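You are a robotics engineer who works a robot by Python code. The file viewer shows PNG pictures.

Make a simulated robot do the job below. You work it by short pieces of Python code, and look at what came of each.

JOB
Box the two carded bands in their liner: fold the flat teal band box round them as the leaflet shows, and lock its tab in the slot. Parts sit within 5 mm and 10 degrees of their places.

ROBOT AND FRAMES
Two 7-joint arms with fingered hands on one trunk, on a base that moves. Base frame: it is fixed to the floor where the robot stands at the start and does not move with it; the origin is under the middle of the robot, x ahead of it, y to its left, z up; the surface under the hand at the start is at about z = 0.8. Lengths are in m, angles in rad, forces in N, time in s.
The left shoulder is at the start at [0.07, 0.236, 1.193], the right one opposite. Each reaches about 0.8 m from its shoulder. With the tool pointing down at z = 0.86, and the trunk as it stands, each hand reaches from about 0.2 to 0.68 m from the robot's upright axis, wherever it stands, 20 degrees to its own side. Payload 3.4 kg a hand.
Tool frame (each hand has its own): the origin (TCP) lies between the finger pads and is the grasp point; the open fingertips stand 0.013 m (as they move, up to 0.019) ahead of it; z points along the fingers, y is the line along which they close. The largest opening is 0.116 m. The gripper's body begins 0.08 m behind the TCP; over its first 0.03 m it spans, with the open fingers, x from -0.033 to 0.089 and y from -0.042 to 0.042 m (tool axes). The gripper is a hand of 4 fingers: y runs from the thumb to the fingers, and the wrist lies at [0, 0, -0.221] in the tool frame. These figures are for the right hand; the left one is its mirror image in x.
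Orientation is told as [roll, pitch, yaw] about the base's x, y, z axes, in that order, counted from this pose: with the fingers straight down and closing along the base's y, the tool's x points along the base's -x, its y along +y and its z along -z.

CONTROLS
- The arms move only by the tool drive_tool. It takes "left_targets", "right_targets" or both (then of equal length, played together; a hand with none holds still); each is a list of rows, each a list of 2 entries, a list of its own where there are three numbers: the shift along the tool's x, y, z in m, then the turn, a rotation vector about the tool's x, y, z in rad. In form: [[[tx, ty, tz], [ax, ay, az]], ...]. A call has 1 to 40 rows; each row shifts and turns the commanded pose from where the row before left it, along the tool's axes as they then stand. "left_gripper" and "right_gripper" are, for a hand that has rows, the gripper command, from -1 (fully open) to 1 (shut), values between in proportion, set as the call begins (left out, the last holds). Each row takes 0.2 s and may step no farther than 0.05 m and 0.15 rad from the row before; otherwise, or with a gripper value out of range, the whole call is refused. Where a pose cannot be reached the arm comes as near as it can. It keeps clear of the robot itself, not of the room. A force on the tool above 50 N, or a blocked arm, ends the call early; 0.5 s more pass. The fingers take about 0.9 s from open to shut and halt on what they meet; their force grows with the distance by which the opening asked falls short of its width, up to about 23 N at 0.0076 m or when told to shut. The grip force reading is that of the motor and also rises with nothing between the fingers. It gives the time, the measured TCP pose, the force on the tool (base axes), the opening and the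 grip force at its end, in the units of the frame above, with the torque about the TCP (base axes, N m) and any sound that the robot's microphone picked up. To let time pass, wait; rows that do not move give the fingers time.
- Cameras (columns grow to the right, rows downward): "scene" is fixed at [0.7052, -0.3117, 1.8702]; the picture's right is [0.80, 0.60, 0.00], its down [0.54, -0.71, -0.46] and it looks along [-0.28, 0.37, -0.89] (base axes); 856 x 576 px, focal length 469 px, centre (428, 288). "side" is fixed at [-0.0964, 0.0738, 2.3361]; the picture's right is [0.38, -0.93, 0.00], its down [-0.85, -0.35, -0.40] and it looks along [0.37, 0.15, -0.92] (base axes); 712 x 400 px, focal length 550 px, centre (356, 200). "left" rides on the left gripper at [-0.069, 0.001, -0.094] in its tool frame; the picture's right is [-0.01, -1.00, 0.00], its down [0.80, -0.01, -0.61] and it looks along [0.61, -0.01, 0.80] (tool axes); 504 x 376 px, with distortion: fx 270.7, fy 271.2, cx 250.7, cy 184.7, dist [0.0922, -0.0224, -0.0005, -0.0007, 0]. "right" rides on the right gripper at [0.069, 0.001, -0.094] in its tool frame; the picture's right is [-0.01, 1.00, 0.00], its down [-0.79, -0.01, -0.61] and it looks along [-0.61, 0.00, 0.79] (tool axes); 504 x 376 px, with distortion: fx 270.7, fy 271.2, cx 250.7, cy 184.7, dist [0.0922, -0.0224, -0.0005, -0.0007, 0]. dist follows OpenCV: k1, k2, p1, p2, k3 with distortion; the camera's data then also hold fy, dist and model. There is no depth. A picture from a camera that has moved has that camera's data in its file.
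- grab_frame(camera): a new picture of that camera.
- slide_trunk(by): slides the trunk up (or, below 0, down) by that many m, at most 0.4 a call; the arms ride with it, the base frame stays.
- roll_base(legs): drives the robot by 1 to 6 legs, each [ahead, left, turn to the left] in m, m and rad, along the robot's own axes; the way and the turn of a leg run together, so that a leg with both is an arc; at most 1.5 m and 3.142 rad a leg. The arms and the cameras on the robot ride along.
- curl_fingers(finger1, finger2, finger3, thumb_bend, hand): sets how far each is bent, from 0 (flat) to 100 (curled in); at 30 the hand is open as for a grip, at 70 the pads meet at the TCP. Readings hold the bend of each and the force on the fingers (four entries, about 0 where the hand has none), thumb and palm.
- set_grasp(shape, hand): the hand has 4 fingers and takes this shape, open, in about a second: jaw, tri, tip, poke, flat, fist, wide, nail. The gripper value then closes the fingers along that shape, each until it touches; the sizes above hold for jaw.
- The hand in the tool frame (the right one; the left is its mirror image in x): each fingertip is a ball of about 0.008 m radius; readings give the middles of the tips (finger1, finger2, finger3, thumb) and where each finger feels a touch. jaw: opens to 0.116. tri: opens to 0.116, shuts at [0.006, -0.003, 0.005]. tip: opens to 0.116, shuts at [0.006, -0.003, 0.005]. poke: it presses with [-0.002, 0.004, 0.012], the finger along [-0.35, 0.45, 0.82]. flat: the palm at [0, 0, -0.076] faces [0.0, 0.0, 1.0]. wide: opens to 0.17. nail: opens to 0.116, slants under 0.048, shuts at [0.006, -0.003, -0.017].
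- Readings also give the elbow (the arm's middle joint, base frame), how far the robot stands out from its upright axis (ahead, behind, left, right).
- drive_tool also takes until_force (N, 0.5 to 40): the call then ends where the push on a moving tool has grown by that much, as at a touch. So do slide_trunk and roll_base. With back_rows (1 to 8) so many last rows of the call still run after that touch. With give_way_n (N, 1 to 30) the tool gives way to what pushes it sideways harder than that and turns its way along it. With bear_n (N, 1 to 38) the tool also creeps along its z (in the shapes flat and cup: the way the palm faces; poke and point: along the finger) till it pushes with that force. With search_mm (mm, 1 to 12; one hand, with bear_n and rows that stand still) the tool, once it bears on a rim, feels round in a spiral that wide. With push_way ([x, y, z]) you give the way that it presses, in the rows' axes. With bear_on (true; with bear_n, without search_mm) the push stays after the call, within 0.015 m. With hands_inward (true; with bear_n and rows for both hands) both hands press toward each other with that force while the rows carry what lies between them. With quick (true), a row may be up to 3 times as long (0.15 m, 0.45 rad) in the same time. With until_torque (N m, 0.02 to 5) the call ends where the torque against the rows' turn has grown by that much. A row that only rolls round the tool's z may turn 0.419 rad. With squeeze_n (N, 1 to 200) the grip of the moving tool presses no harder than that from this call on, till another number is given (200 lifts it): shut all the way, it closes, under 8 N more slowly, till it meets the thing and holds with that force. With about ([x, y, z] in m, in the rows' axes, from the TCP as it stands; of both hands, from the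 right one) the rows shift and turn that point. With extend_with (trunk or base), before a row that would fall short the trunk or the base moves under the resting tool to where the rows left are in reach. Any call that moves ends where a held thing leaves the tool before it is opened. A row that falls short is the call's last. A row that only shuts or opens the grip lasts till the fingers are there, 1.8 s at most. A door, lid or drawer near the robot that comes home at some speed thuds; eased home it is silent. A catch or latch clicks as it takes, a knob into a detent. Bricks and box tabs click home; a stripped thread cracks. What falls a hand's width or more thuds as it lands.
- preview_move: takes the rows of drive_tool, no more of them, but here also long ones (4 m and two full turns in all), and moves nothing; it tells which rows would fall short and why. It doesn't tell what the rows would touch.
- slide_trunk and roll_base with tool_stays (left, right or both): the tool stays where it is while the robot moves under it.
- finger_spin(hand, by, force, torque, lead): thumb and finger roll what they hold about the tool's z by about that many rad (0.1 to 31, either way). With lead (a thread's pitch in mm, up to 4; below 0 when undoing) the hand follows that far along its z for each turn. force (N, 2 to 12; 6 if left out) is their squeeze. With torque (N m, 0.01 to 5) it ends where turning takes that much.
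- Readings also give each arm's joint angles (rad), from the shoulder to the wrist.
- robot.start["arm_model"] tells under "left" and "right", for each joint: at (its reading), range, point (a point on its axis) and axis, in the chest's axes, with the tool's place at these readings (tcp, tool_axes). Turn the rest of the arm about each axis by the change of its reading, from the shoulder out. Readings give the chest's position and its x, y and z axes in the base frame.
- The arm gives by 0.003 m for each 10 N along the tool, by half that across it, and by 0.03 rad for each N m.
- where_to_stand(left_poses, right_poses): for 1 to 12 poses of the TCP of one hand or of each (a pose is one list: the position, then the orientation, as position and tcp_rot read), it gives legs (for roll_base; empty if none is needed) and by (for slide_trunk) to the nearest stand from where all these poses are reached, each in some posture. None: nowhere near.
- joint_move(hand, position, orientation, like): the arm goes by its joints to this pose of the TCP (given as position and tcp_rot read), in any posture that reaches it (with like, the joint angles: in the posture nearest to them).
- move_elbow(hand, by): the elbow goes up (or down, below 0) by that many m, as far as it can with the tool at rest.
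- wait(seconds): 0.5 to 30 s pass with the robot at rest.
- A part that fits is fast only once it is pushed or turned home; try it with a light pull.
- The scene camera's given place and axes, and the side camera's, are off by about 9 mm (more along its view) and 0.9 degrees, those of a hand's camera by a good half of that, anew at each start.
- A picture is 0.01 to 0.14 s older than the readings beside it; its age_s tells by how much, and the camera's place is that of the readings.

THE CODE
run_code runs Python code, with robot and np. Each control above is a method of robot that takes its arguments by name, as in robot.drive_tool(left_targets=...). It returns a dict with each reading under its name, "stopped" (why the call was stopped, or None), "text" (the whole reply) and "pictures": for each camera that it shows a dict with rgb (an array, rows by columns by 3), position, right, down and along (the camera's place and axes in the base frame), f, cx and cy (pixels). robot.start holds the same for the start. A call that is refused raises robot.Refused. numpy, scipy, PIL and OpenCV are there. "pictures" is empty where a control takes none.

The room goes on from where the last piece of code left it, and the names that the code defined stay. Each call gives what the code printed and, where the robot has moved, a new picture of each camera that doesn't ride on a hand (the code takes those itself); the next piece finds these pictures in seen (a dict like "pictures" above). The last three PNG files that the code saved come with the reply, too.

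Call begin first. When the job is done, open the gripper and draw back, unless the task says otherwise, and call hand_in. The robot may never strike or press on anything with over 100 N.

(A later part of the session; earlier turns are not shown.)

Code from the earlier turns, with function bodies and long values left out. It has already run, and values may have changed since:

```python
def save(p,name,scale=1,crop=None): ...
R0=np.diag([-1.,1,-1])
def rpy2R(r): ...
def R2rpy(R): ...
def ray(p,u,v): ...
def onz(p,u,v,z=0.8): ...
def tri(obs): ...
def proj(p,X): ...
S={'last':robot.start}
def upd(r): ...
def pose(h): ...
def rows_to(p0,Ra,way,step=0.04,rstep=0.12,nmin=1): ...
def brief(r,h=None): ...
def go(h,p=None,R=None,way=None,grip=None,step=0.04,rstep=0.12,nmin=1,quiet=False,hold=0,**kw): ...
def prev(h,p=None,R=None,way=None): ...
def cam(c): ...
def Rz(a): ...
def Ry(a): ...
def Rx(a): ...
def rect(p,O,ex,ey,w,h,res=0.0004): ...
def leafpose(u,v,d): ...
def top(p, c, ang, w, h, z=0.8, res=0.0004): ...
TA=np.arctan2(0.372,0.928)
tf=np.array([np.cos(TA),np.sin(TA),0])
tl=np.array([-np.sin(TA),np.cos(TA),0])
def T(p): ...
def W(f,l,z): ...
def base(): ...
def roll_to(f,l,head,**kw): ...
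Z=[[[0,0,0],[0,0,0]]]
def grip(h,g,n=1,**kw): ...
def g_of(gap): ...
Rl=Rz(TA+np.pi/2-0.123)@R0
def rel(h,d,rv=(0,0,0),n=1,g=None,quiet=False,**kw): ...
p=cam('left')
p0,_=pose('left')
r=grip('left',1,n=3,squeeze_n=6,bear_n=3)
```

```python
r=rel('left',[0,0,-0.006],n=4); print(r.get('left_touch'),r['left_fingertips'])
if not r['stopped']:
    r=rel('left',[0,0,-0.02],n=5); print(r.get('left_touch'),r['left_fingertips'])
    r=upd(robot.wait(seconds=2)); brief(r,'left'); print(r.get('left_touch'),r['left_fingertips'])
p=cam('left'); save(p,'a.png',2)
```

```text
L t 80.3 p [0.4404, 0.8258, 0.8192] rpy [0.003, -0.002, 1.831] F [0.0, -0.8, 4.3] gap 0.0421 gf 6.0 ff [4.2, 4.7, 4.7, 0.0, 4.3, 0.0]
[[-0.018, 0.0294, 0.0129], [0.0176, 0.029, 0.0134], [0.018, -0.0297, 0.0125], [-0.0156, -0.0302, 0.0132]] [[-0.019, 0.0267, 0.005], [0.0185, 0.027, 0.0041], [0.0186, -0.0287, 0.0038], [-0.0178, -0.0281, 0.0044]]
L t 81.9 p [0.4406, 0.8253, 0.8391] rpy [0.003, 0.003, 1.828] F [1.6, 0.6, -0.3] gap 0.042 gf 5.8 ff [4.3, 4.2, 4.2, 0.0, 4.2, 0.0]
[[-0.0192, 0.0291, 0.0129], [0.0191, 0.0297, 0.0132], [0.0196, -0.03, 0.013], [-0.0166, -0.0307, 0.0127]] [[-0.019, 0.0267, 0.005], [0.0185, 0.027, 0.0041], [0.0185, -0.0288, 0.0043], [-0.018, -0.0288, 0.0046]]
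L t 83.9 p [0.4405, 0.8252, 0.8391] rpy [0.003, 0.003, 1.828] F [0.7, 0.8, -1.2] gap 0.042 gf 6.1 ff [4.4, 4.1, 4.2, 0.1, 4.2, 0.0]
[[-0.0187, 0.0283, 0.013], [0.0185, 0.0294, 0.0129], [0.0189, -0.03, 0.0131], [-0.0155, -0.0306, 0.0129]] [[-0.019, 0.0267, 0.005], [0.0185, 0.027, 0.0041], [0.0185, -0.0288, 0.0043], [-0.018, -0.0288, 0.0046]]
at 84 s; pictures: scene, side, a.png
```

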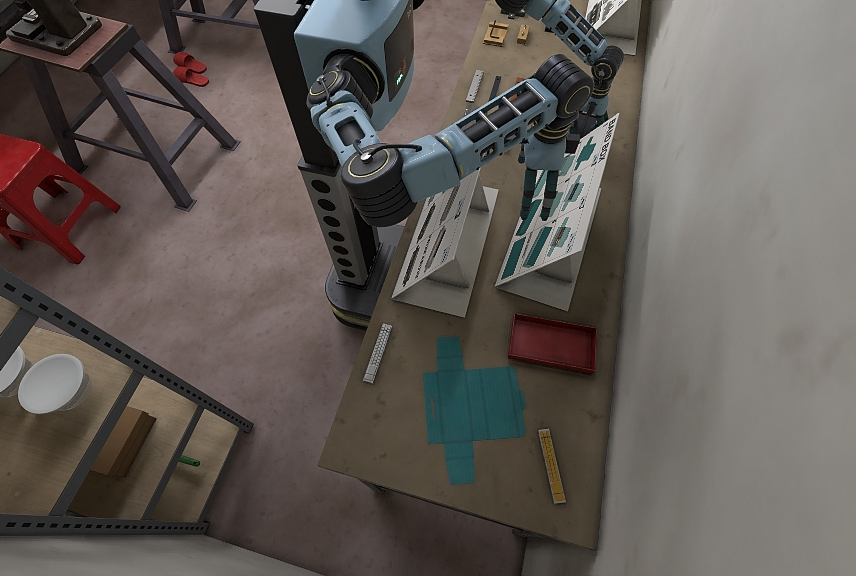

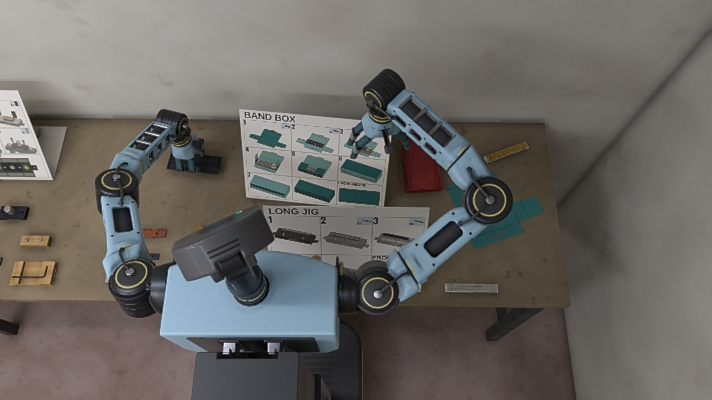

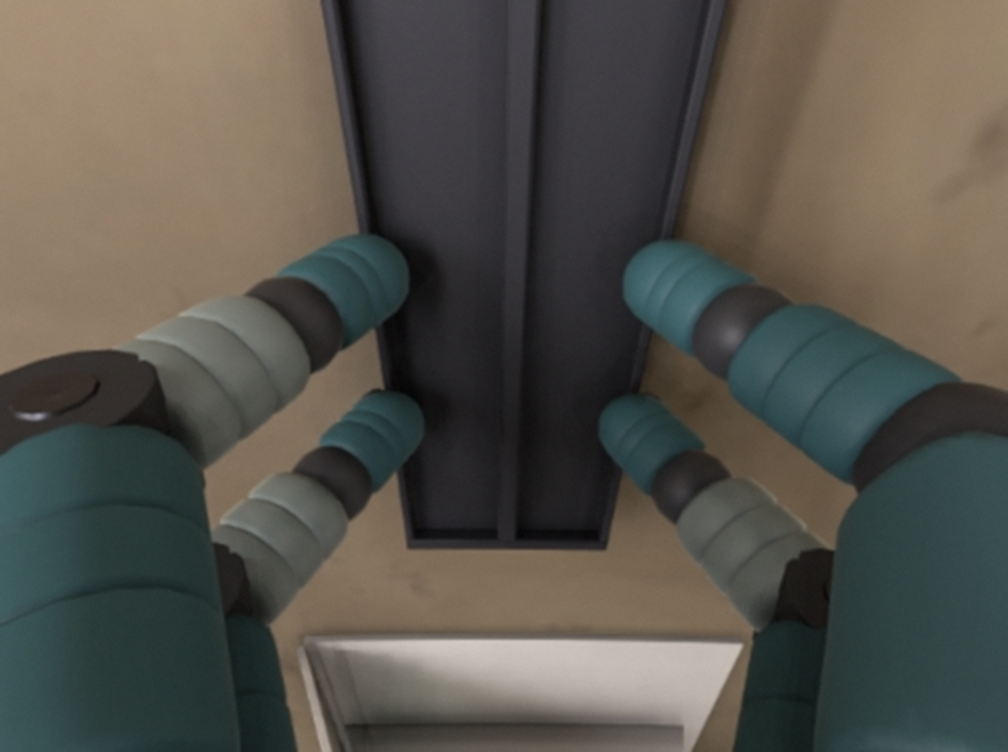

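```python
r=rel('left',[0,0,0.014],n=5)
for i in range(3):
    r=upd(robot.wait(seconds=8)); brief(r,'left'); print(r.get('left_touch'),r['left_fingertips'])
p2=cam('left'); save(p2,'a.png',2)
```

```text
L t 85.4 p [0.4391, 0.8241, 0.8235] rpy [0.003, 0.003, 1.828] F [-0.1, 0.1, -0.6] gap 0.0419 gf 6.3 ff [4.2, 4.1, 4.2, 0.0, 4.2, 0.0]
L t 93.4 p [0.439, 0.8243, 0.8234] rpy [0.003, 0.003, 1.828] F [-0.6, 0.2, -0.3] gap 0.0419 gf 6.1 ff [4.3, 4.1, 4.1, 0.0, 4.3, 0.0]
[[-0.0195, 0.0295, 0.0131], [0.0182, 0.029, 0.0133], [0.0189, -0.0304, 0.0132], [-0.0162, -0.031, 0.013]] [[-0.019, 0.0267, 0.005], [0.0185, 0.027, 0.0041], [0.0185, -0.0288, 0.0043], [-0.018, -0.0288, 0.0046]]
L t 101.4 p [0.439, 0.8243, 0.8234] rpy [0.003, 0.003, 1.828] F [0.8, -0.3, -0.5] gap 0.0419 gf 5.5 ff [4.3, 4.1, 4.1, 0.1, 4.2, 0.1]
[[-0.0184, 0.0288, 0.0128], [0.0173, 0.0292, 0.0138], [0.0187, -0.0312, 0.0124], [-0.0163, -0.0305, 0.0131]] [[-0.019, 0.0267, 0.005], [0.0185, 0.027, 0.0041], [0.0185, -0.0288, 0.0043], [-0.018, -0.0288, 0.0046]]
L t 109.4 p [0.439, 0.8243, 0.8234] rpy [0.003, 0.003, 1.828] F [0.3, -0.5, 0.4] gap 0.0419 gf 6.3 ff [4.3, 4.1, 4.2, 0.1, 4.2, 0.0]
[[-0.0202, 0.0293, 0.0128], [0.0174, 0.0284, 0.0126], [0.0188, -0.0316, 0.0126], [-0.0155, -0.0306, 0.0133]] [[-0.019, 0.0267, 0.005], [0.0185, 0.027, 0.0041], [0.0185, -0.0288, 0.0043], [-0.018, -0.0288, 0.0046]]
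at 109 s; pictures: scene, side, a.png
```

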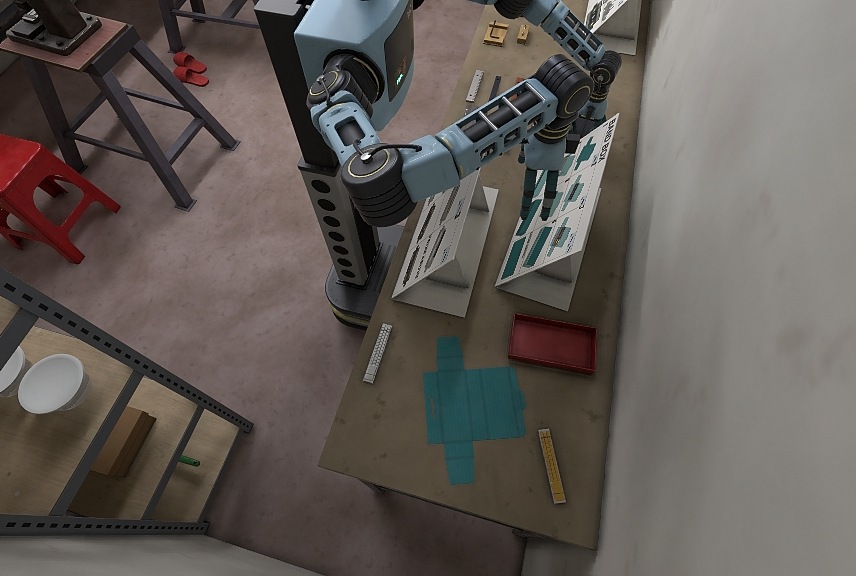

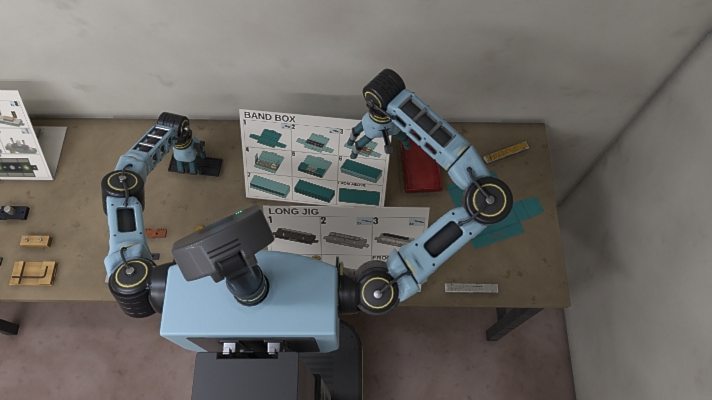

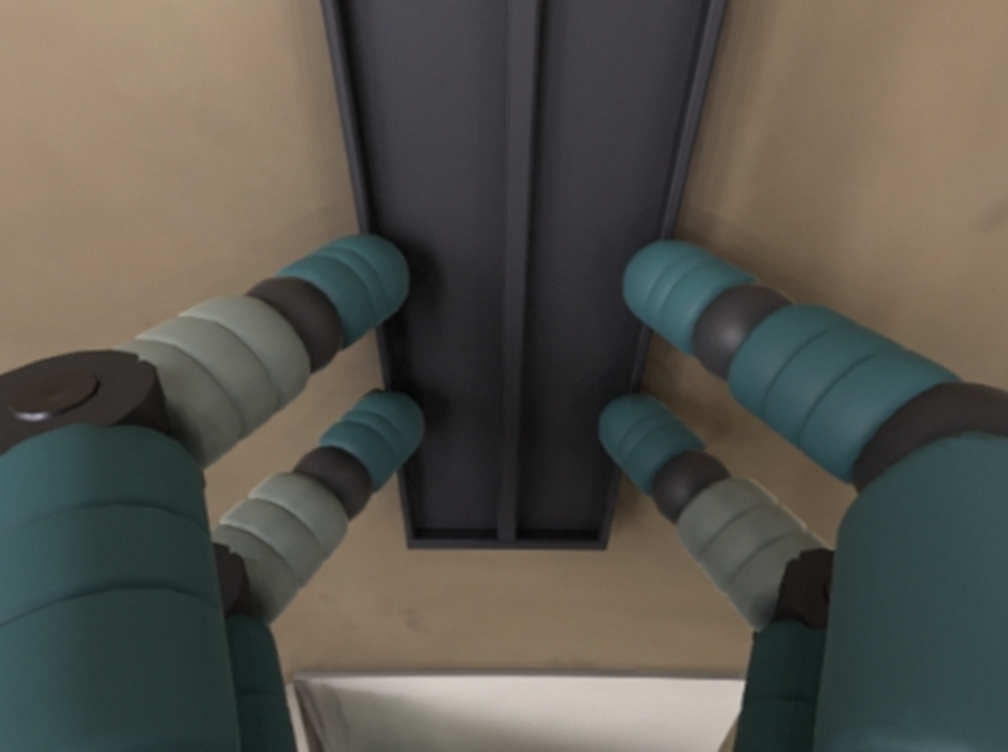

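```python
rows=[[[0,0.025,0],[0,0,0]],[[0,0,0],[0,0,0]],[[0,-0.025,0],[0,0,0]],[[-0.025,0,0],[0,0,0.1]],[[0.025,0,0],[0,0,-0.1]],[[0,0,-0.025],[0,0,0]],[[0,0,0.015],[0,0,0]],[[0,0,0],[0,0,0]]]
r=upd(robot.drive_tool(left_targets=rows)); brief(r,'left'); print(r.get('left_touch'),r['left_fingertips'])
p3=cam('left'); print(np.abs(p3['rgb'].astype(int)-p2['rgb'])[:280,160:360].mean()); save(p3,'a.png',2)
```

```text
L t 111.2 p [0.4374, 0.8251, 0.8347] rpy [0.002, 0.003, 1.829] F [1.1, 0.3, 0.0] gap 0.0419 gf 6.2 ff [4.1, 3.9, 4.0, 0.0, 4.2, 0.0]
[[-0.0189, 0.0293, 0.0126], [0.0176, 0.0292, 0.0125], [0.0191, -0.0306, 0.0134], [-0.0168, -0.03, 0.0128]] [[-0.019, 0.0267, 0.005], [0.0185, 0.027, 0.0041], [0.0185, -0.0288, 0.0043], [-0.018, -0.0288, 0.0046]]
2.595214285714286
at 111 s; pictures: scene, side, a.png
```

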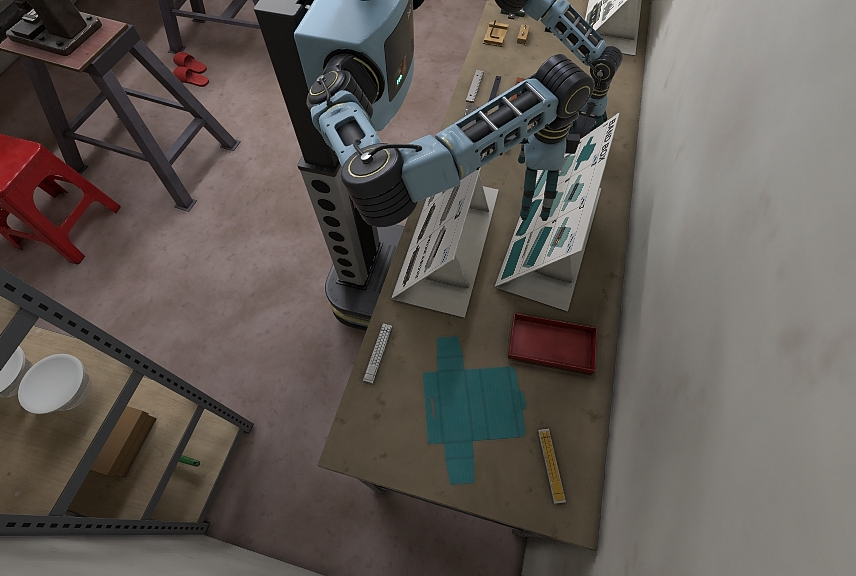

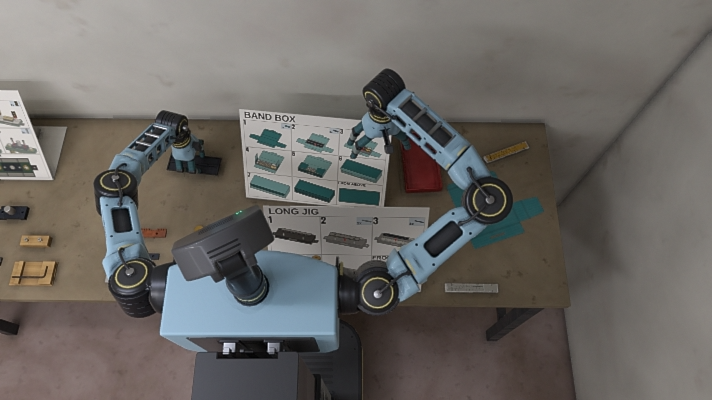

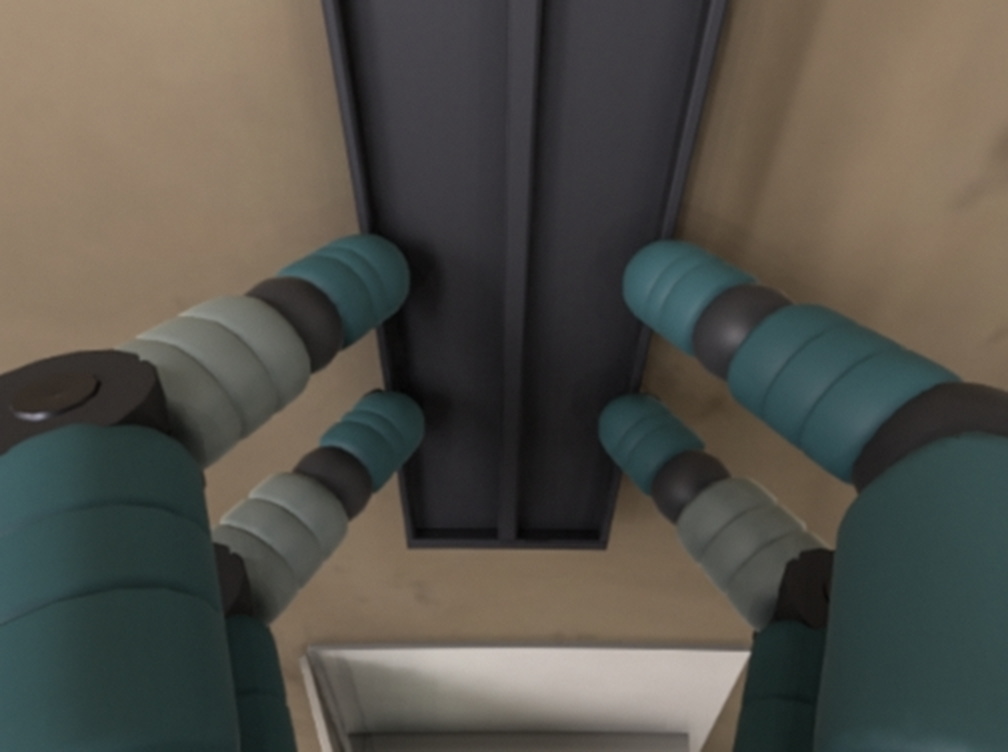

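```python
sd3=seen['side']
for n,(u,v,z) in dict(wall1=(565,312,0),wall2=(577,398,0),legfoot=(489,338,0),legtop=(535,309,0.7),baseR=(363,370,0.25),baseFR=(345,322,0.25)).items():
    P=onz(sd3,u,v,z); print(n,T(P))
def quadpts(a,b,c,d,n=25):
    a,b,c,d=map(np.array,(a,b,c,d)); s=np.linspace(0,1,n)[:,None,None]; t=np.linspace(0,1,n)[None,:,None]
    return ((a*(1-s)+b*s)*(1-t)+(d*(1-s)+c*s)*t).reshape(-1,3)
OB={'jig':np.vstack([quadpts(W(0.308,-0.072,0.8),W(0.308,0.345,0.8),W(0.465,0.34,1.075),W(0.465,-0.078,1.075),40),quadpts(W(0.308,-0.072,0.803),W(0.308,0.345,0.803),W(0.505,0.345,0.803),W(0.505,-0.07,0.803))]),
    'bb':quadpts(W(0.559,0.038,0.8),W(0.60,0.445,0.8),W(0.747,0.42,1.077),W(0.707,0.01,1.077),40)}
def segd(P,a,b):
    d=b-a; t=np.clip((P-a)@d/(d@d+1e-12),0,1); return np.linalg.norm(P-a-t[:,None]*d,axis=1).min()
def clear(h,show=True):
    r=S['last']; p,R=pose(h); el=np.array(r[h+'_elbow']); wr=p-0.221*R[:,2]
    C=np.array(r['chest axes']); sh=np.array(r['chest position'])+C[0]*0.066+C[1]*(0.236 if h=='left' else -0.236)
    cm=p+R@np.array([-0.075 if h=='left' else 0.075,0,-0.1])
    caps={'upper':(sh,el,0.05),'elbow':(el,el,0.068),'fore':(el,wr,0.048),'wrist':(wr,wr,0.062),'hand':(wr,p-0.08*R[:,2],0.05),'cam':(cm,cm,0.025)}
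    out={}
    for o,P in OB.items():
        out[o]=min((round(segd(P,a,b)-rad,3),k) for k,(a,b,rad) in caps.items())
    out['wallR']=min((round(min(a@tl,b@tl)-rad+0.74,3),k) for k,(a,b,rad) in caps.items())
    out['wallB']=min((round(0.875-max(a@tf,b@tf)-rad,3),k) for k,(a,b,rad) in caps.items())
    if show: print(h,'clear',{k:(float(v[0]),v[1]) for k,v in out.items()},'elbow',T(el),'tcp',T(p))
    return min(v[0] for v in out.values())
r=go('left',way=[(W(0.68,0.60,0.92),None),(W(0.56,0.58,1.15),None)],step=0.015)
print(r.get('left_touch')); clear('left')
go('right',W(0.50,0.16,1.17),Rz(TA+0.3)@R0); clear('right'); print(S['last']['stands out'])
```

```text
wall1 [ 0.437 -0.783  0.   ]
wall2 [ 0.091 -0.781  0.   ]
legfoot [ 0.326 -0.45   0.   ]
legtop [ 0.296 -0.429  0.7  ]
baseR [0.168 0.08  0.25 ]
baseFR [0.342 0.148 0.25 ]
L t 114.2 p [0.3851, 0.7945, 0.9678] rpy [0.0, 0.001, 1.829] F [0.6, 0.1, -0.4] gap 0.0202 gf 0.1 ff [0.0, 0.1, 0.0, 0.1, 0.0, 0.0]
  STOPPED: stopped in row 13 (left hand): the held thing left the tool; the commanded pose is now the measured one
  >> heard: thud
None
left clear {'jig': (0.266, 'hand'), 'bb': (0.132, 'hand'), 'wallR': (1.226, 'upper'), 'wallB': (0.16, 'wrist')} elbow [0.391 0.739 1.264] tcp [0.653 0.594 0.968]
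R t 116.4 p [0.4033, 0.3349, 1.171] rpy [-0.002, 0.003, 0.678] F [0.5, -0.3, 0.1] gap 0.1153 gf 0.1 ff [0.0, 0.1, 0.0, 0.0, 0.0, 0.1]
right clear {'jig': (0.129, 'hand'), 'bb': (0.232, 'hand'), 'wallR': (0.55, 'elbow'), 'wallB': (0.314, 'wrist')} elbow [ 0.385 -0.122  1.369] tcp [0.499 0.161 1.171]
[0.571, 0.263, 0.507, 0.485]
at 116 s; pictures: scene, side
```

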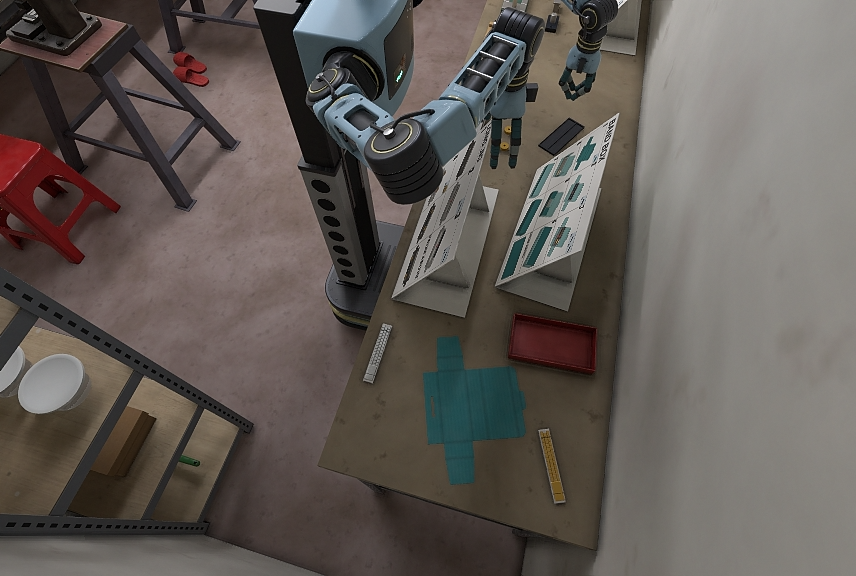

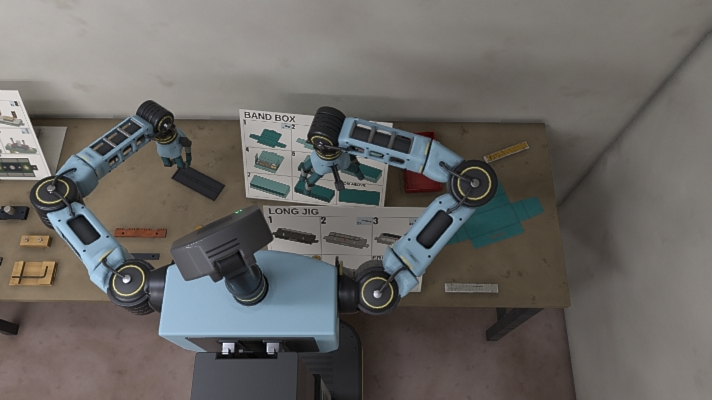

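```python
P=onz(seen['side'],198.5,183,0.805); print(T(P))
Rl=Rz(TA+np.pi/2-0.5)@R0
c=W(0.655,0.595,0)
go('left',c+np.array([0,0,0.91])+Rz(TA+np.pi/2-0.5)@np.array([0.055,0,0]),Rl,grip=-1)
p=cam('left'); save(p,'a.png',2)
save(top(p,c,TA-0.5,0.24,0.16,z=0.812,res=0.0002),'b.png')
```

```text
[0.658 0.593 0.805]
L t 117.8 p [0.3943, 0.8495, 0.9112] rpy [-0.006, 0.001, 1.452] F [0.2, -0.6, -1.0] gap 0.1152 gf 0.1 ff [0.0, 0.1, 0.1, 0.0, 0.1, 0.0]
at 118 s; pictures: scene, side, a.png, b.png
```

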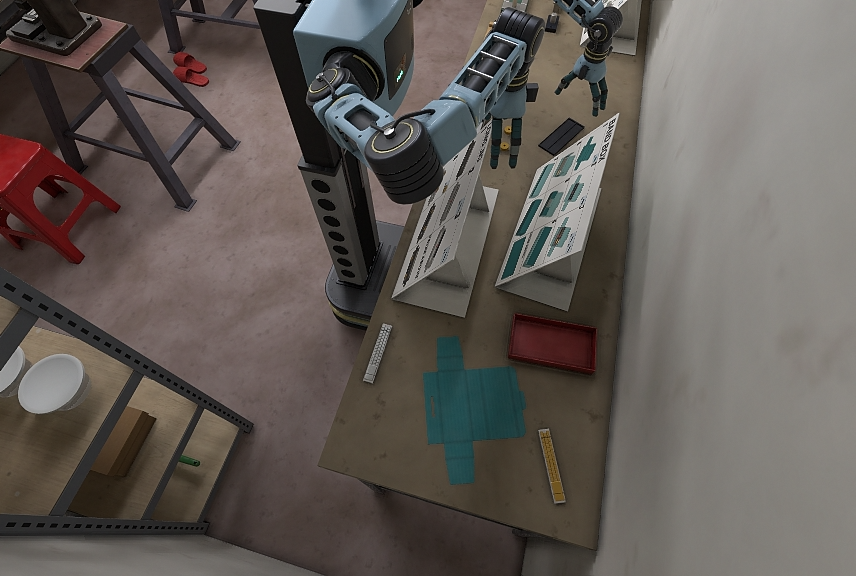

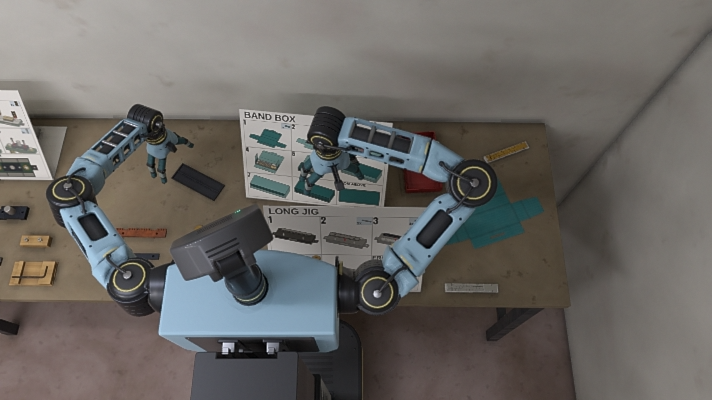

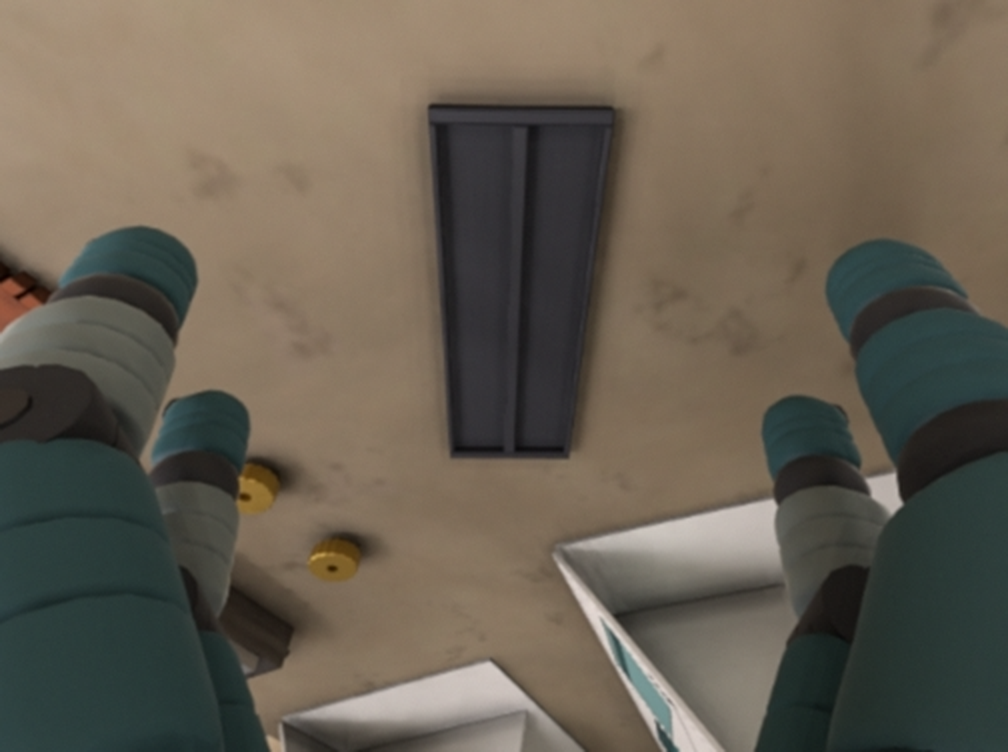

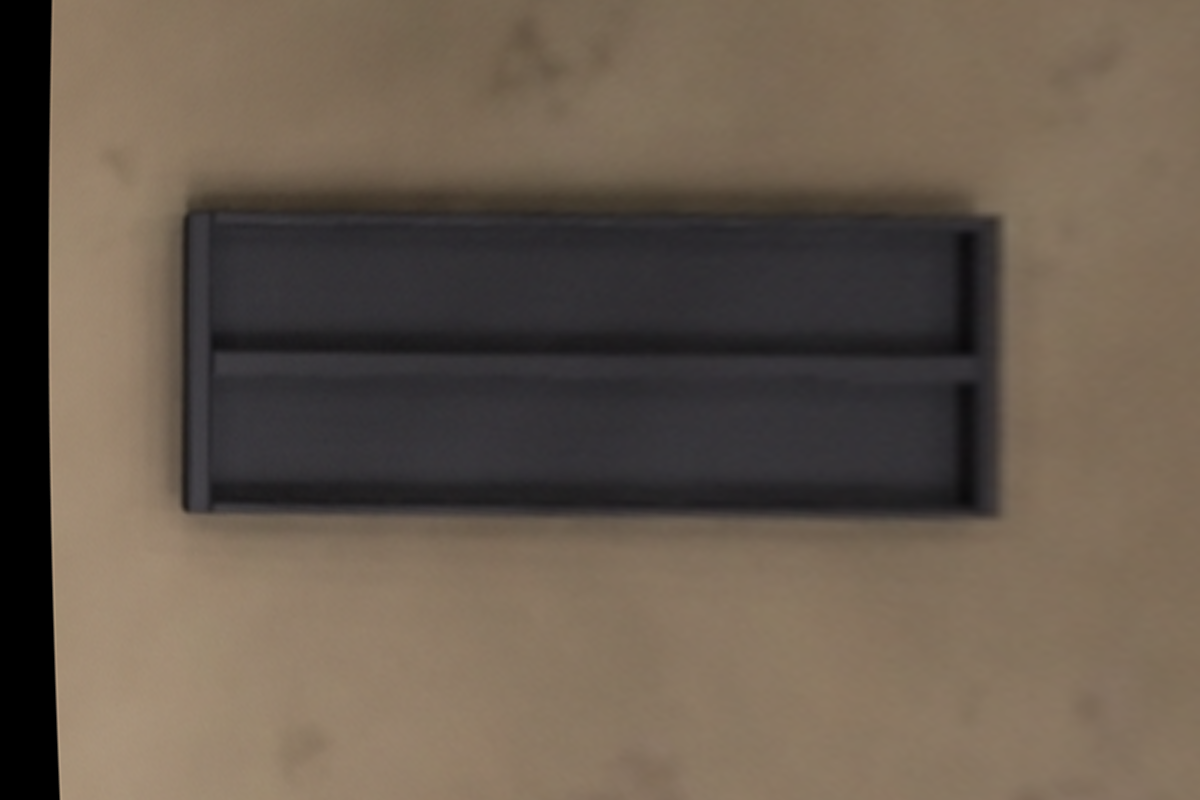

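```python
Rl=Rz(TA+np.pi/2-0.5)@R0
upd(robot.set_grasp(shape='nail',hand='left'))
spot=W(0.60,0.76,0)
go('left',spot+[0,0,0.84],Rl,quiet=True)
nailtab=[]
for gap in [0.066,0.060,0.054,0.046,0.034,0.02]:
    grip('left',g_of(gap)); r=grip('left',g_of(gap),n=3)
    tips=np.array(r['left_fingertips']); zt=tips[:,2].mean()
    go('left',spot+[0,0,0.8+zt+0.0085+0.004],Rl,quiet=True)
    r=upd(robot.drive_tool(left_targets=Z*6,bear_n=4))
    tips=np.array(r['left_fingertips']); tc=r.get('left_touch')
    print(gap,r['left_finger_gap'],'z',r['left_position'][2],'F',r['left_contact_force'],'tip |y|,z',np.abs(tips[:,1]).mean().round(4),tips[:,2].mean().round(4),r['left_bend'],r['left_finger forces'])
    if tc:
        for t,c_ in zip(tips,tc):
            if c_: print('    rel (x, y outward, z)',np.round([c_[0]-t[0],(c_[1]-t[1])*np.sign(t[1]),c_[2]-t[2]],4))
    rel('left',[0,0,-0.012],n=2,quiet=True)
```

```text
0.066 0.0659 z 0.8075 F [-0.4, -1.2, 4.0] tip |y|,z 0.0409 -0.0012 [47.0, 48.0, 48.0, 48.0] [2.2, 0.5, 0.9, 0.0, 0.2, 0.0]
    rel (x, y outward, z) [0.0024 0.0025 0.0096]
    rel (x, y outward, z) [0.0015 0.0036 0.0093]
    rel (x, y outward, z) [0.0012 0.0025 0.009 ]
0.06 0.0599 z 0.8032 F [-0.5, -0.2, 4.5] tip |y|,z 0.0384 -0.0066 [50.0, 50.0, 50.0, 48.0] [0.0, 1.4, 0.2, 0.0, 2.3, 0.0]
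    rel (x, y outward, z) [0.0005 0.001  0.0103]
    rel (x, y outward, z) [0.0029 0.0021 0.0088]
0.054 0.0539 z 0.7995 F [-0.4, -0.5, 4.4] tip |y|,z 0.0334 -0.0104 [53.0, 53.0, 54.0, 48.0] [1.3, 0.4, 1.0, 0.0, 1.8, 0.0]
    rel (x, y outward, z) [0.0017 0.0008 0.0096]
    rel (x, y outward, z) [0.0012 0.0012 0.0105]
    rel (x, y outward, z) [-0.0011  0.0011  0.0096]
    rel (x, y outward, z) [0.0042 0.0022 0.011 ]
0.046 0.0448 z 0.7948 F [-0.5, -0.4, 4.2] tip |y|,z 0.0282 -0.0139 [59.0, 59.0, 59.0, 48.0] [0.3, 0.9, 1.7, 0.1, 1.5, 0.0]
    rel (x, y outward, z) [ 0.0002 -0.002   0.0094]
    rel (x, y outward, z) [ 0.0002 -0.0012  0.0079]
    rel (x, y outward, z) [ 0.0042 -0.0017  0.0099]
0.034 0.0331 z 0.7912 F [0.5, 1.1, 5.2] tip |y|,z 0.0248 -0.0166 [62.0, 62.0, 62.0, 48.0] [1.5, 0.9, 1.8, 0.0, 0.9, 0.0]
    rel (x, y outward, z) [-0.0002 -0.0012  0.0084]
    rel (x, y outward, z) [ 0.0001 -0.0011  0.0083]
    rel (x, y outward, z) [-0.0002 -0.0037  0.0082]
    rel (x, y outward, z) [ 0.0027 -0.0013  0.0095]
0.02 0.0196 z 0.7915 F [-0.4, 0.6, 3.3] tip |y|,z 0.018 -0.0175 [69.0, 68.0, 69.0, 48.0] [0.6, 0.8, 0.5, 0.0, 2.1, 0.1]
    rel (x, y outward, z) [ 0.0016 -0.0016  0.0078]
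    rel (x, y outward, z) [ 0.0008 -0.0021  0.0099]
    rel (x, y outward, z) [ 0.0012 -0.0023  0.0102]
    rel (x, y outward, z) [ 0.003  -0.0018  0.0085]
at 153 s; pictures: scene, side
```

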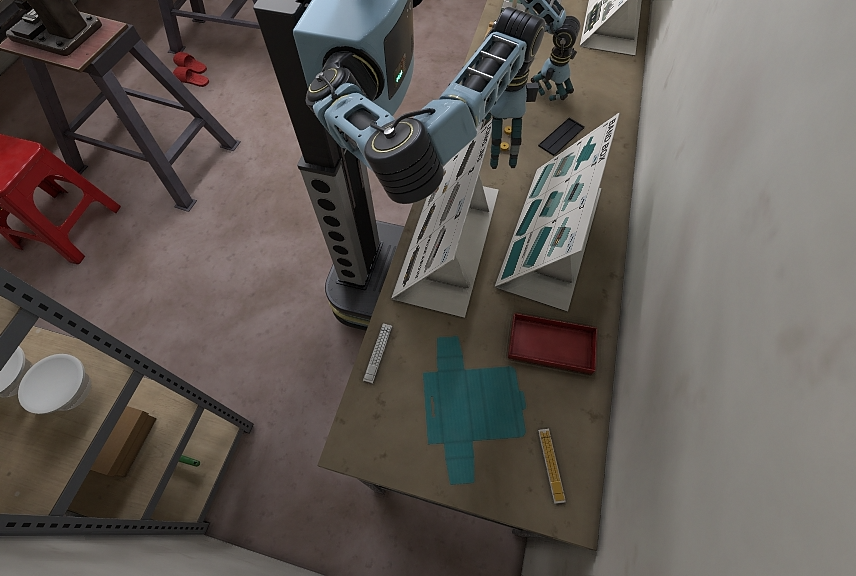

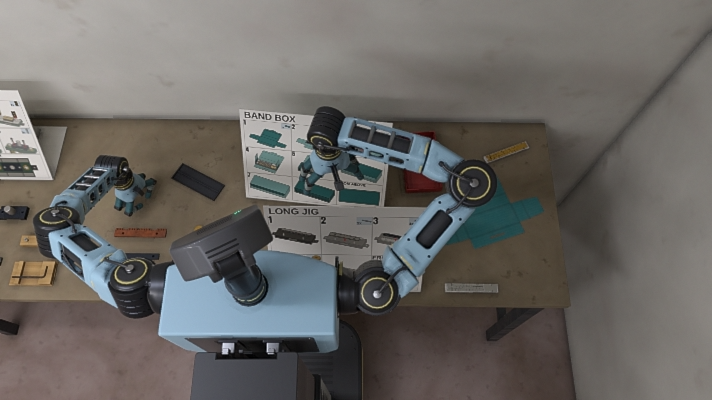

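```python
go('left',spot+[0,0,0.86],Rl,quiet=True)
upd(robot.set_grasp(shape='jaw',hand='left'))
def curl(h,f1=None,f2=None,f3=None,th=None,quiet=False):
    a={k:v for k,v in dict(finger1=f1,finger2=f2,finger3=f3,thumb_bend=th).items() if v is not None}
    r=upd(robot.curl_fingers(hand=h,**a))
    if not quiet: print('curl',r[h+'_bend'],r[h+'_fingertips'],'ff',r[h+'_finger forces'],'F',r[h+'_contact_force'],r.get(h+'_touch'),r['stopped'] or '')
    return r
for b,c_ in [(20,45),(10,55),(0,70),(5,85),(15,100)]:
    curl('left',b,c_,30,b)
curl('left',30,30,30,30)
```

```text
curl [20.0, 33.0, 30.0, 24.0] [[-0.0191, 0.0747, 0.0003], [0.0188, 0.0619, 0.0047], [0.0192, -0.0665, 0.0045], [-0.0181, -0.0753, -0.0011]] ff [0.0, 0.0, 0.0, 0.0, 0.1, 0.0] F [-0.8, -0.5, -0.5] None 
curl [11.0, 44.0, 30.0, 15.0] [[-0.0189, 0.083, -0.0055], [0.0196, 0.0452, 0.0071], [0.0192, -0.0665, 0.0045], [-0.0178, -0.0844, -0.0053]] ff [0.0, 0.1, 0.0, 0.1, 0.0, 0.1] F [-0.4, 0.0, 1.1] None 
curl [0.0, 57.0, 30.0, 11.0] [[-0.0186, 0.0924, -0.0108], [0.0191, 0.0267, 0.0071], [0.0192, -0.0665, 0.0045], [-0.0183, -0.0907, -0.011]] ff [0.1, 0.1, 0.0, 0.0, 0.0, 0.0] F [0.4, -0.1, 0.3] None 
curl [0.0, 70.0, 30.0, 5.0] [[-0.0189, 0.0923, -0.0126], [0.0194, 0.0087, 0.0007], [0.0192, -0.0665, 0.0045], [-0.0179, -0.0879, -0.0077]] ff [0.1, 0.0, 0.0, 0.0, 0.0, 0.1] F [0.9, -0.4, 0.5] None 
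curl [14.0, 80.0, 30.0, 15.0] [[-0.0183, 0.0806, -0.0019], [0.0186, -0.0072, -0.0065], [0.0192, -0.0665, 0.0045], [-0.0174, -0.0791, -0.0016]] ff [0.0, 0.0, 0.0, 0.1, 0.1, 0.1] F [-0.2, -0.1, -0.5] None 
curl [23.0, 72.0, 30.0, 31.0] [[-0.0194, 0.072, 0.0031], [0.0186, 0.0063, -0.001], [0.0192, -0.0665, 0.0045], [-0.0183, -0.0661, 0.0042]] ff [0.0, 0.0, 0.0, 0.0, 0.0, 0.0] F [0.0, 1.0, 0.0] None
at 164 s; pictures: scene, side
```

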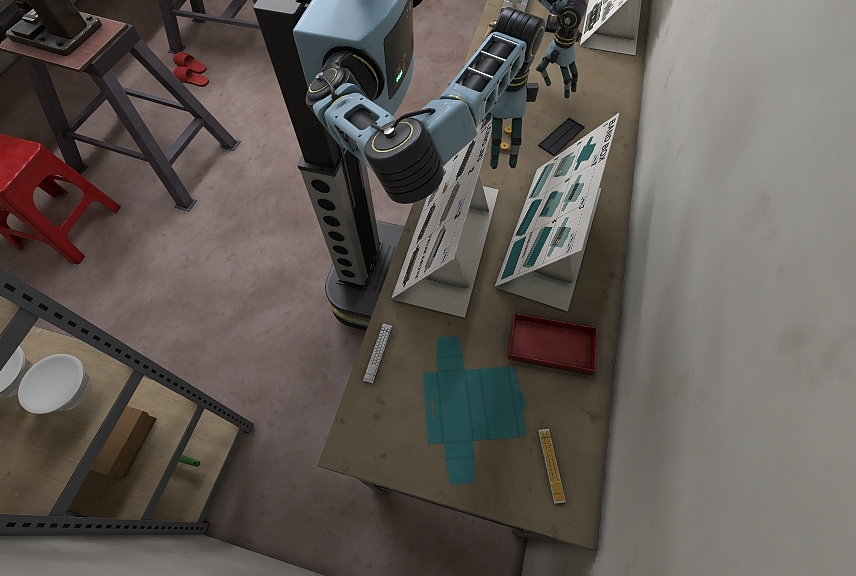

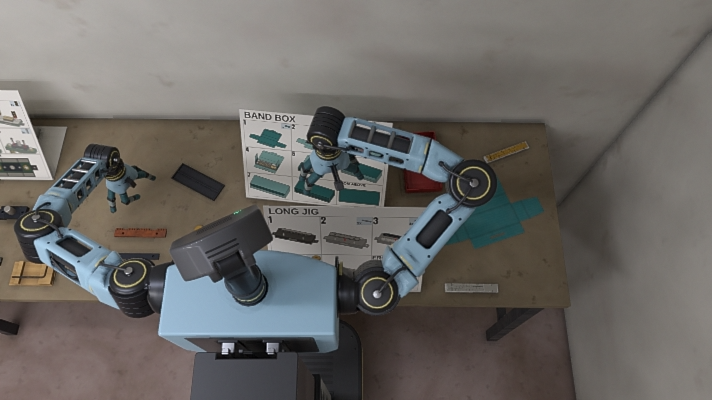

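```python
def curlw(h,f1=None,f2=None,f3=None,th=None,tmax=7,quiet=False):
    r=curl(h,f1,f2,f3,th,quiet=True); last=np.array(r[h+'_fingertips'])
    for i in range(int(tmax/0.7)):
        r=upd(robot.wait(seconds=0.7)); now=np.array(r[h+'_fingertips'])
        if np.abs(now-last).max()<0.0016: break
        last=now
    if not quiet: print('curl',r['t'],r[h+'_bend'],r[h+'_fingertips'],'ff',r[h+'_finger forces'],'F',r[h+'_contact_force'],r.get(h+'_touch'),r['stopped'] or '')
    return r
curlw('left',0,44,44,0)
ang=TA-0.505
fl=np.array([np.cos(ang),np.sin(ang),0]); ll=np.array([-np.sin(ang),np.cos(ang),0])
LC=W(0.655,0.595,0)+fl*(0.0072-0.0023)+ll*0.001
Rv=Rz(ang+np.pi/2)@R0; Rt=Rv@Ry(0.35)
Aoff=np.array([0.019,0,0.007])
def Apose(z): return LC-ll*0.042+np.array([0,0,z])-Rt@Aoff
prev('left',way=[(Apose(0.87),Rt),(Apose(0.809),Rt)])
go('left',way=[(Apose(0.87),Rt),(Apose(0.825),Rt)],step=0.02); clear('left')
p=cam('left'); save(p,'a.png',2)
```

```text
curl 170.6 [0.0, 44.0, 41.0, 0.0] [[-0.0188, 0.0932, -0.0133], [0.019, 0.0452, 0.0052], [0.0197, -0.0504, 0.006], [-0.0184, -0.0925, -0.0109]] ff [0.1, 0.0, 0.1, 0.0, 0.1, 0.0] F [-1.0, -0.3, -0.3] None 
every row is in reach
left fingertips at the last pose, as now bent (base frame): [[0.298, 0.808, 0.816], [0.342, 0.761, 0.812], [0.436, 0.749, 0.811], [0.483, 0.785, 0.814]]
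L t 173.8 p [0.3884, 0.7734, 0.8261] rpy [0.002, 0.351, 1.452] F [0.9, 0.3, -0.6] gap 0.1727 gf 0.0 ff [0.0, 0.0, 0.1, 0.0, 0.0, 0.0]
left clear {'jig': (0.263, 'hand'), 'bb': (0.111, 'hand'), 'wallR': (1.226, 'upper'), 'wallB': (0.128, 'wrist')} elbow [0.415 0.681 1.174] tcp [0.648 0.573 0.826]
at 174 s; pictures: scene, side, a.png
```

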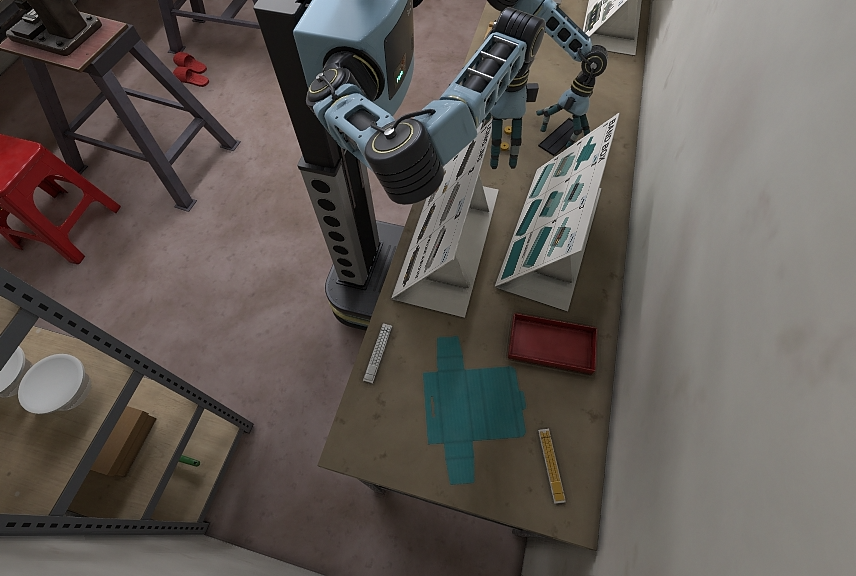

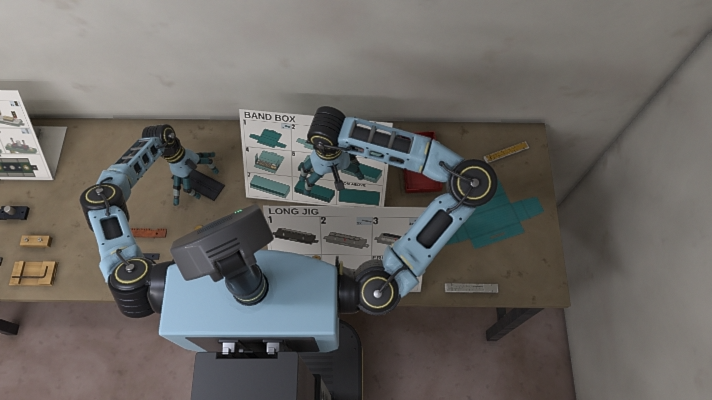

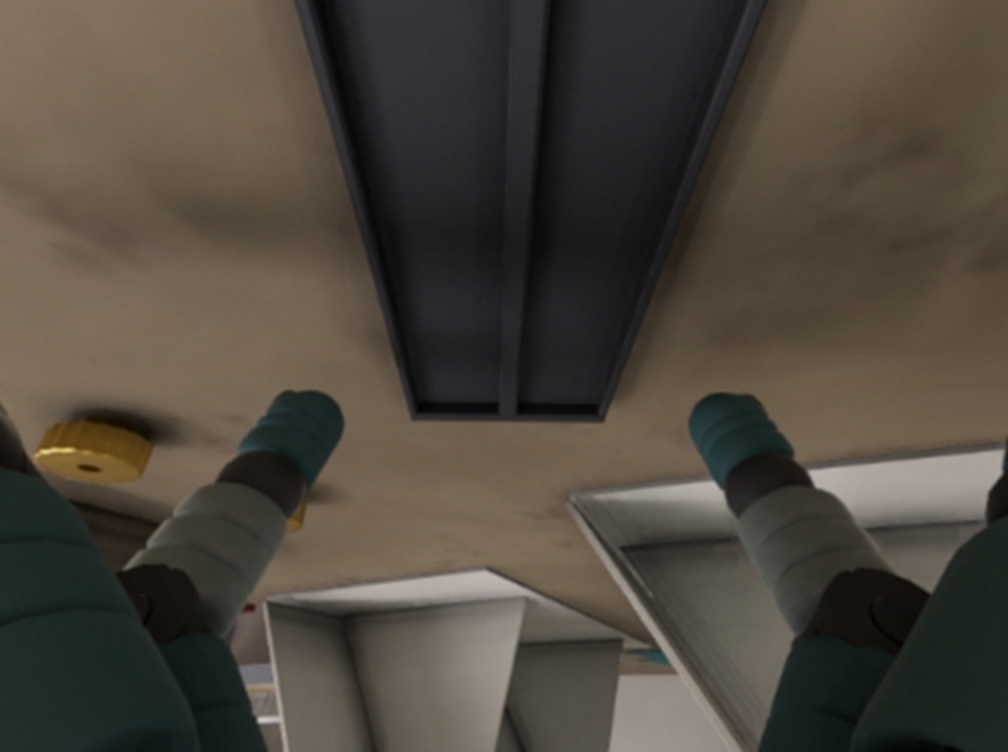

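```python
def tipsW(h):
    p,R=pose(h); return p+np.array(S['last'][h+'_fingertips'])@R.T
curlw('left',None,46,46,None)
r=go('left',Apose(0.806),Rt,step=0.003,until_force=2); print(tipsW('left'),r.get('left_touch'))
r=curlw('left',None,64,64,None); print(tipsW('left'))
p=cam('left'); save(p,'a.png',2)
```

```text
curl 175.3 [0.0, 46.0, 45.0, 0.0] [[-0.0183, 0.0955, -0.0137], [0.0189, 0.0429, 0.0047], [0.0198, -0.0455, 0.0047], [-0.0184, -0.0925, -0.0109]] ff [0.0, 0.0, 0.0, 0.1, 0.0, 0.0] F [-0.2, 0.6, -0.3] None 
L t 177.6 p [0.3886, 0.7758, 0.8077] rpy [-0.003, 0.351, 1.452] F [0.6, -0.3, 0.8] gap 0.1727 gf 0.4 ff [0.0, 0.1, 0.7, 0.0, 0.0, 0.0]
  STOPPED: stopped in row 7 (left hand): the force on the tool changed by as much as was asked; the commanded pose now lies on the row's line, as far along as the tool got
[[0.2963 0.8088 0.814 ]
 [0.3437 0.7616 0.8097]
 [0.4314 0.7504 0.8102]
 [0.4829 0.7858 0.8119]] [None, None, [0.0138, -0.0501, 0.0137], None]
curl 179.8 [0.0, 51.0, 50.0, 0.0] [[-0.0183, 0.0955, -0.0137], [0.0191, 0.0351, 0.0041], [0.0191, -0.037, 0.0052], [-0.0184, -0.0925, -0.0109]] ff [0.0, 2.3, 1.7, 0.1, 0.0, 0.0] F [0.2, 0.9, 1.0] [None, [0.0159, 0.032, 0.0098], [0.0176, -0.0313, 0.0076], None] 
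[[0.2977 0.8083 0.8147]
 [0.3527 0.7602 0.8107]
 [0.4243 0.7512 0.8095]
 [0.4843 0.785  0.8117]]
at 180 s; pictures: scene, side, a.png
```

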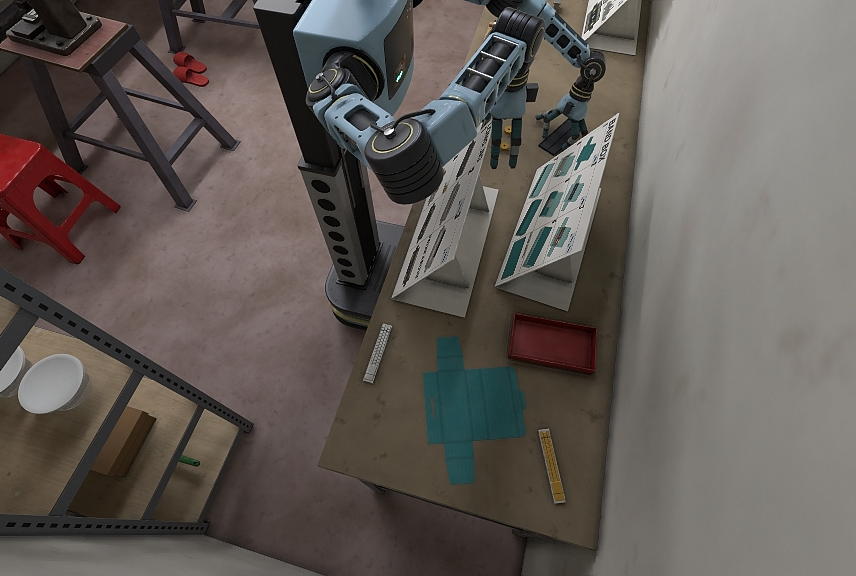

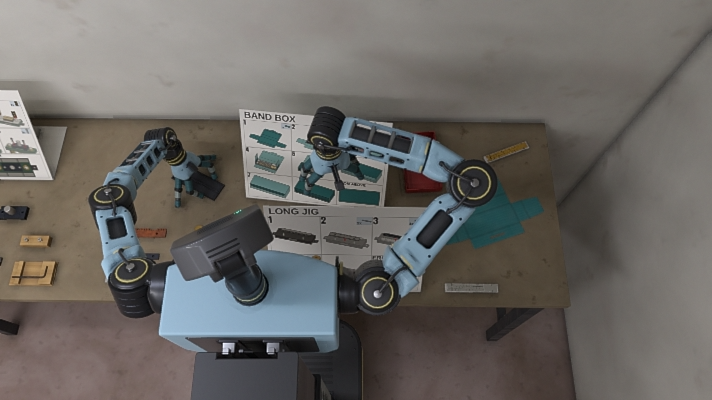

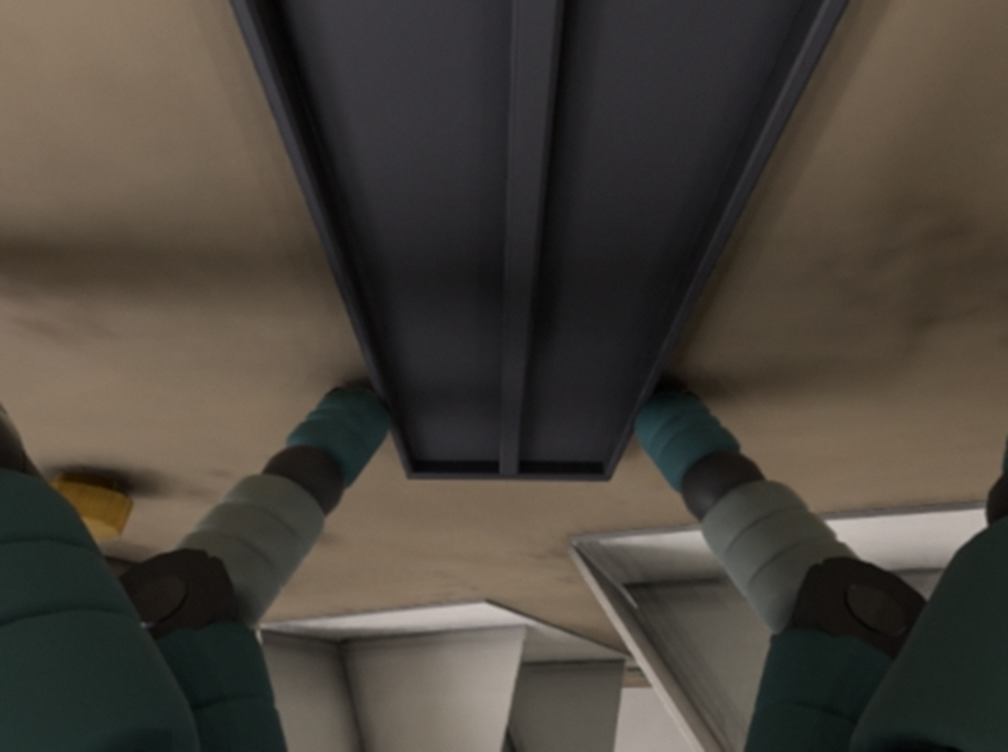

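```python
def up(h,dz,n=3,quiet=False,**kw):
    p,R=pose(h); return rel(h,R.T@np.array([0,0,dz]),n=n,quiet=quiet,**kw)
def touchW(h):
    p,R=pose(h); t=S['last'].get(h+'_touch')
    return None if not t else [None if c is None else (p+R@np.array(c)).round(4) for c in t]
def upd(r):
    if 'left_position' in r or 'right_position' in r:
        d=dict(S['last']); d.pop('left_touch',None); d.pop('right_touch',None); d.update(r); S['last']=d
    return r
for dz in [0.003,0.003,0.004,0.008]:
    r=up('left',dz,n=3); print(r['left_bend'],tipsW('left')[:,2],touchW('left'))
    if r['stopped']: break
p=cam('left'); save(p,'a.png',2)
```

```text
L t 180.7 p [0.3902, 0.7758, 0.8118] rpy [0.002, 0.35, 1.452] F [-0.1, -0.4, 0.6] gap 0.1727 gf 0.6 ff [0.0, 0.7, 0.6, 0.0, 0.0, 0.0]
[0.0, 52.0, 51.0, 0.0] [0.8186 0.8143 0.8137 0.8156] [None, array([0.3596, 0.7601, 0.8085]), array([0.4178, 0.753 , 0.8084]), None]
L t 182.0 p [0.3906, 0.7756, 0.8138] rpy [0.0, 0.35, 1.452] F [1.3, -0.1, -0.1] gap 0.1727 gf 0.1 ff [0.0, 0.1, 0.0, 0.0, 0.1, 0.0]
  STOPPED: stopped in row 3 (left hand): the held thing left the tool; the commanded pose is now the measured one
[0.0, 53.0, 53.0, 0.0] [0.8204 0.8152 0.8154 0.8177] None
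at 182 s; pictures: scene, side, a.png
```

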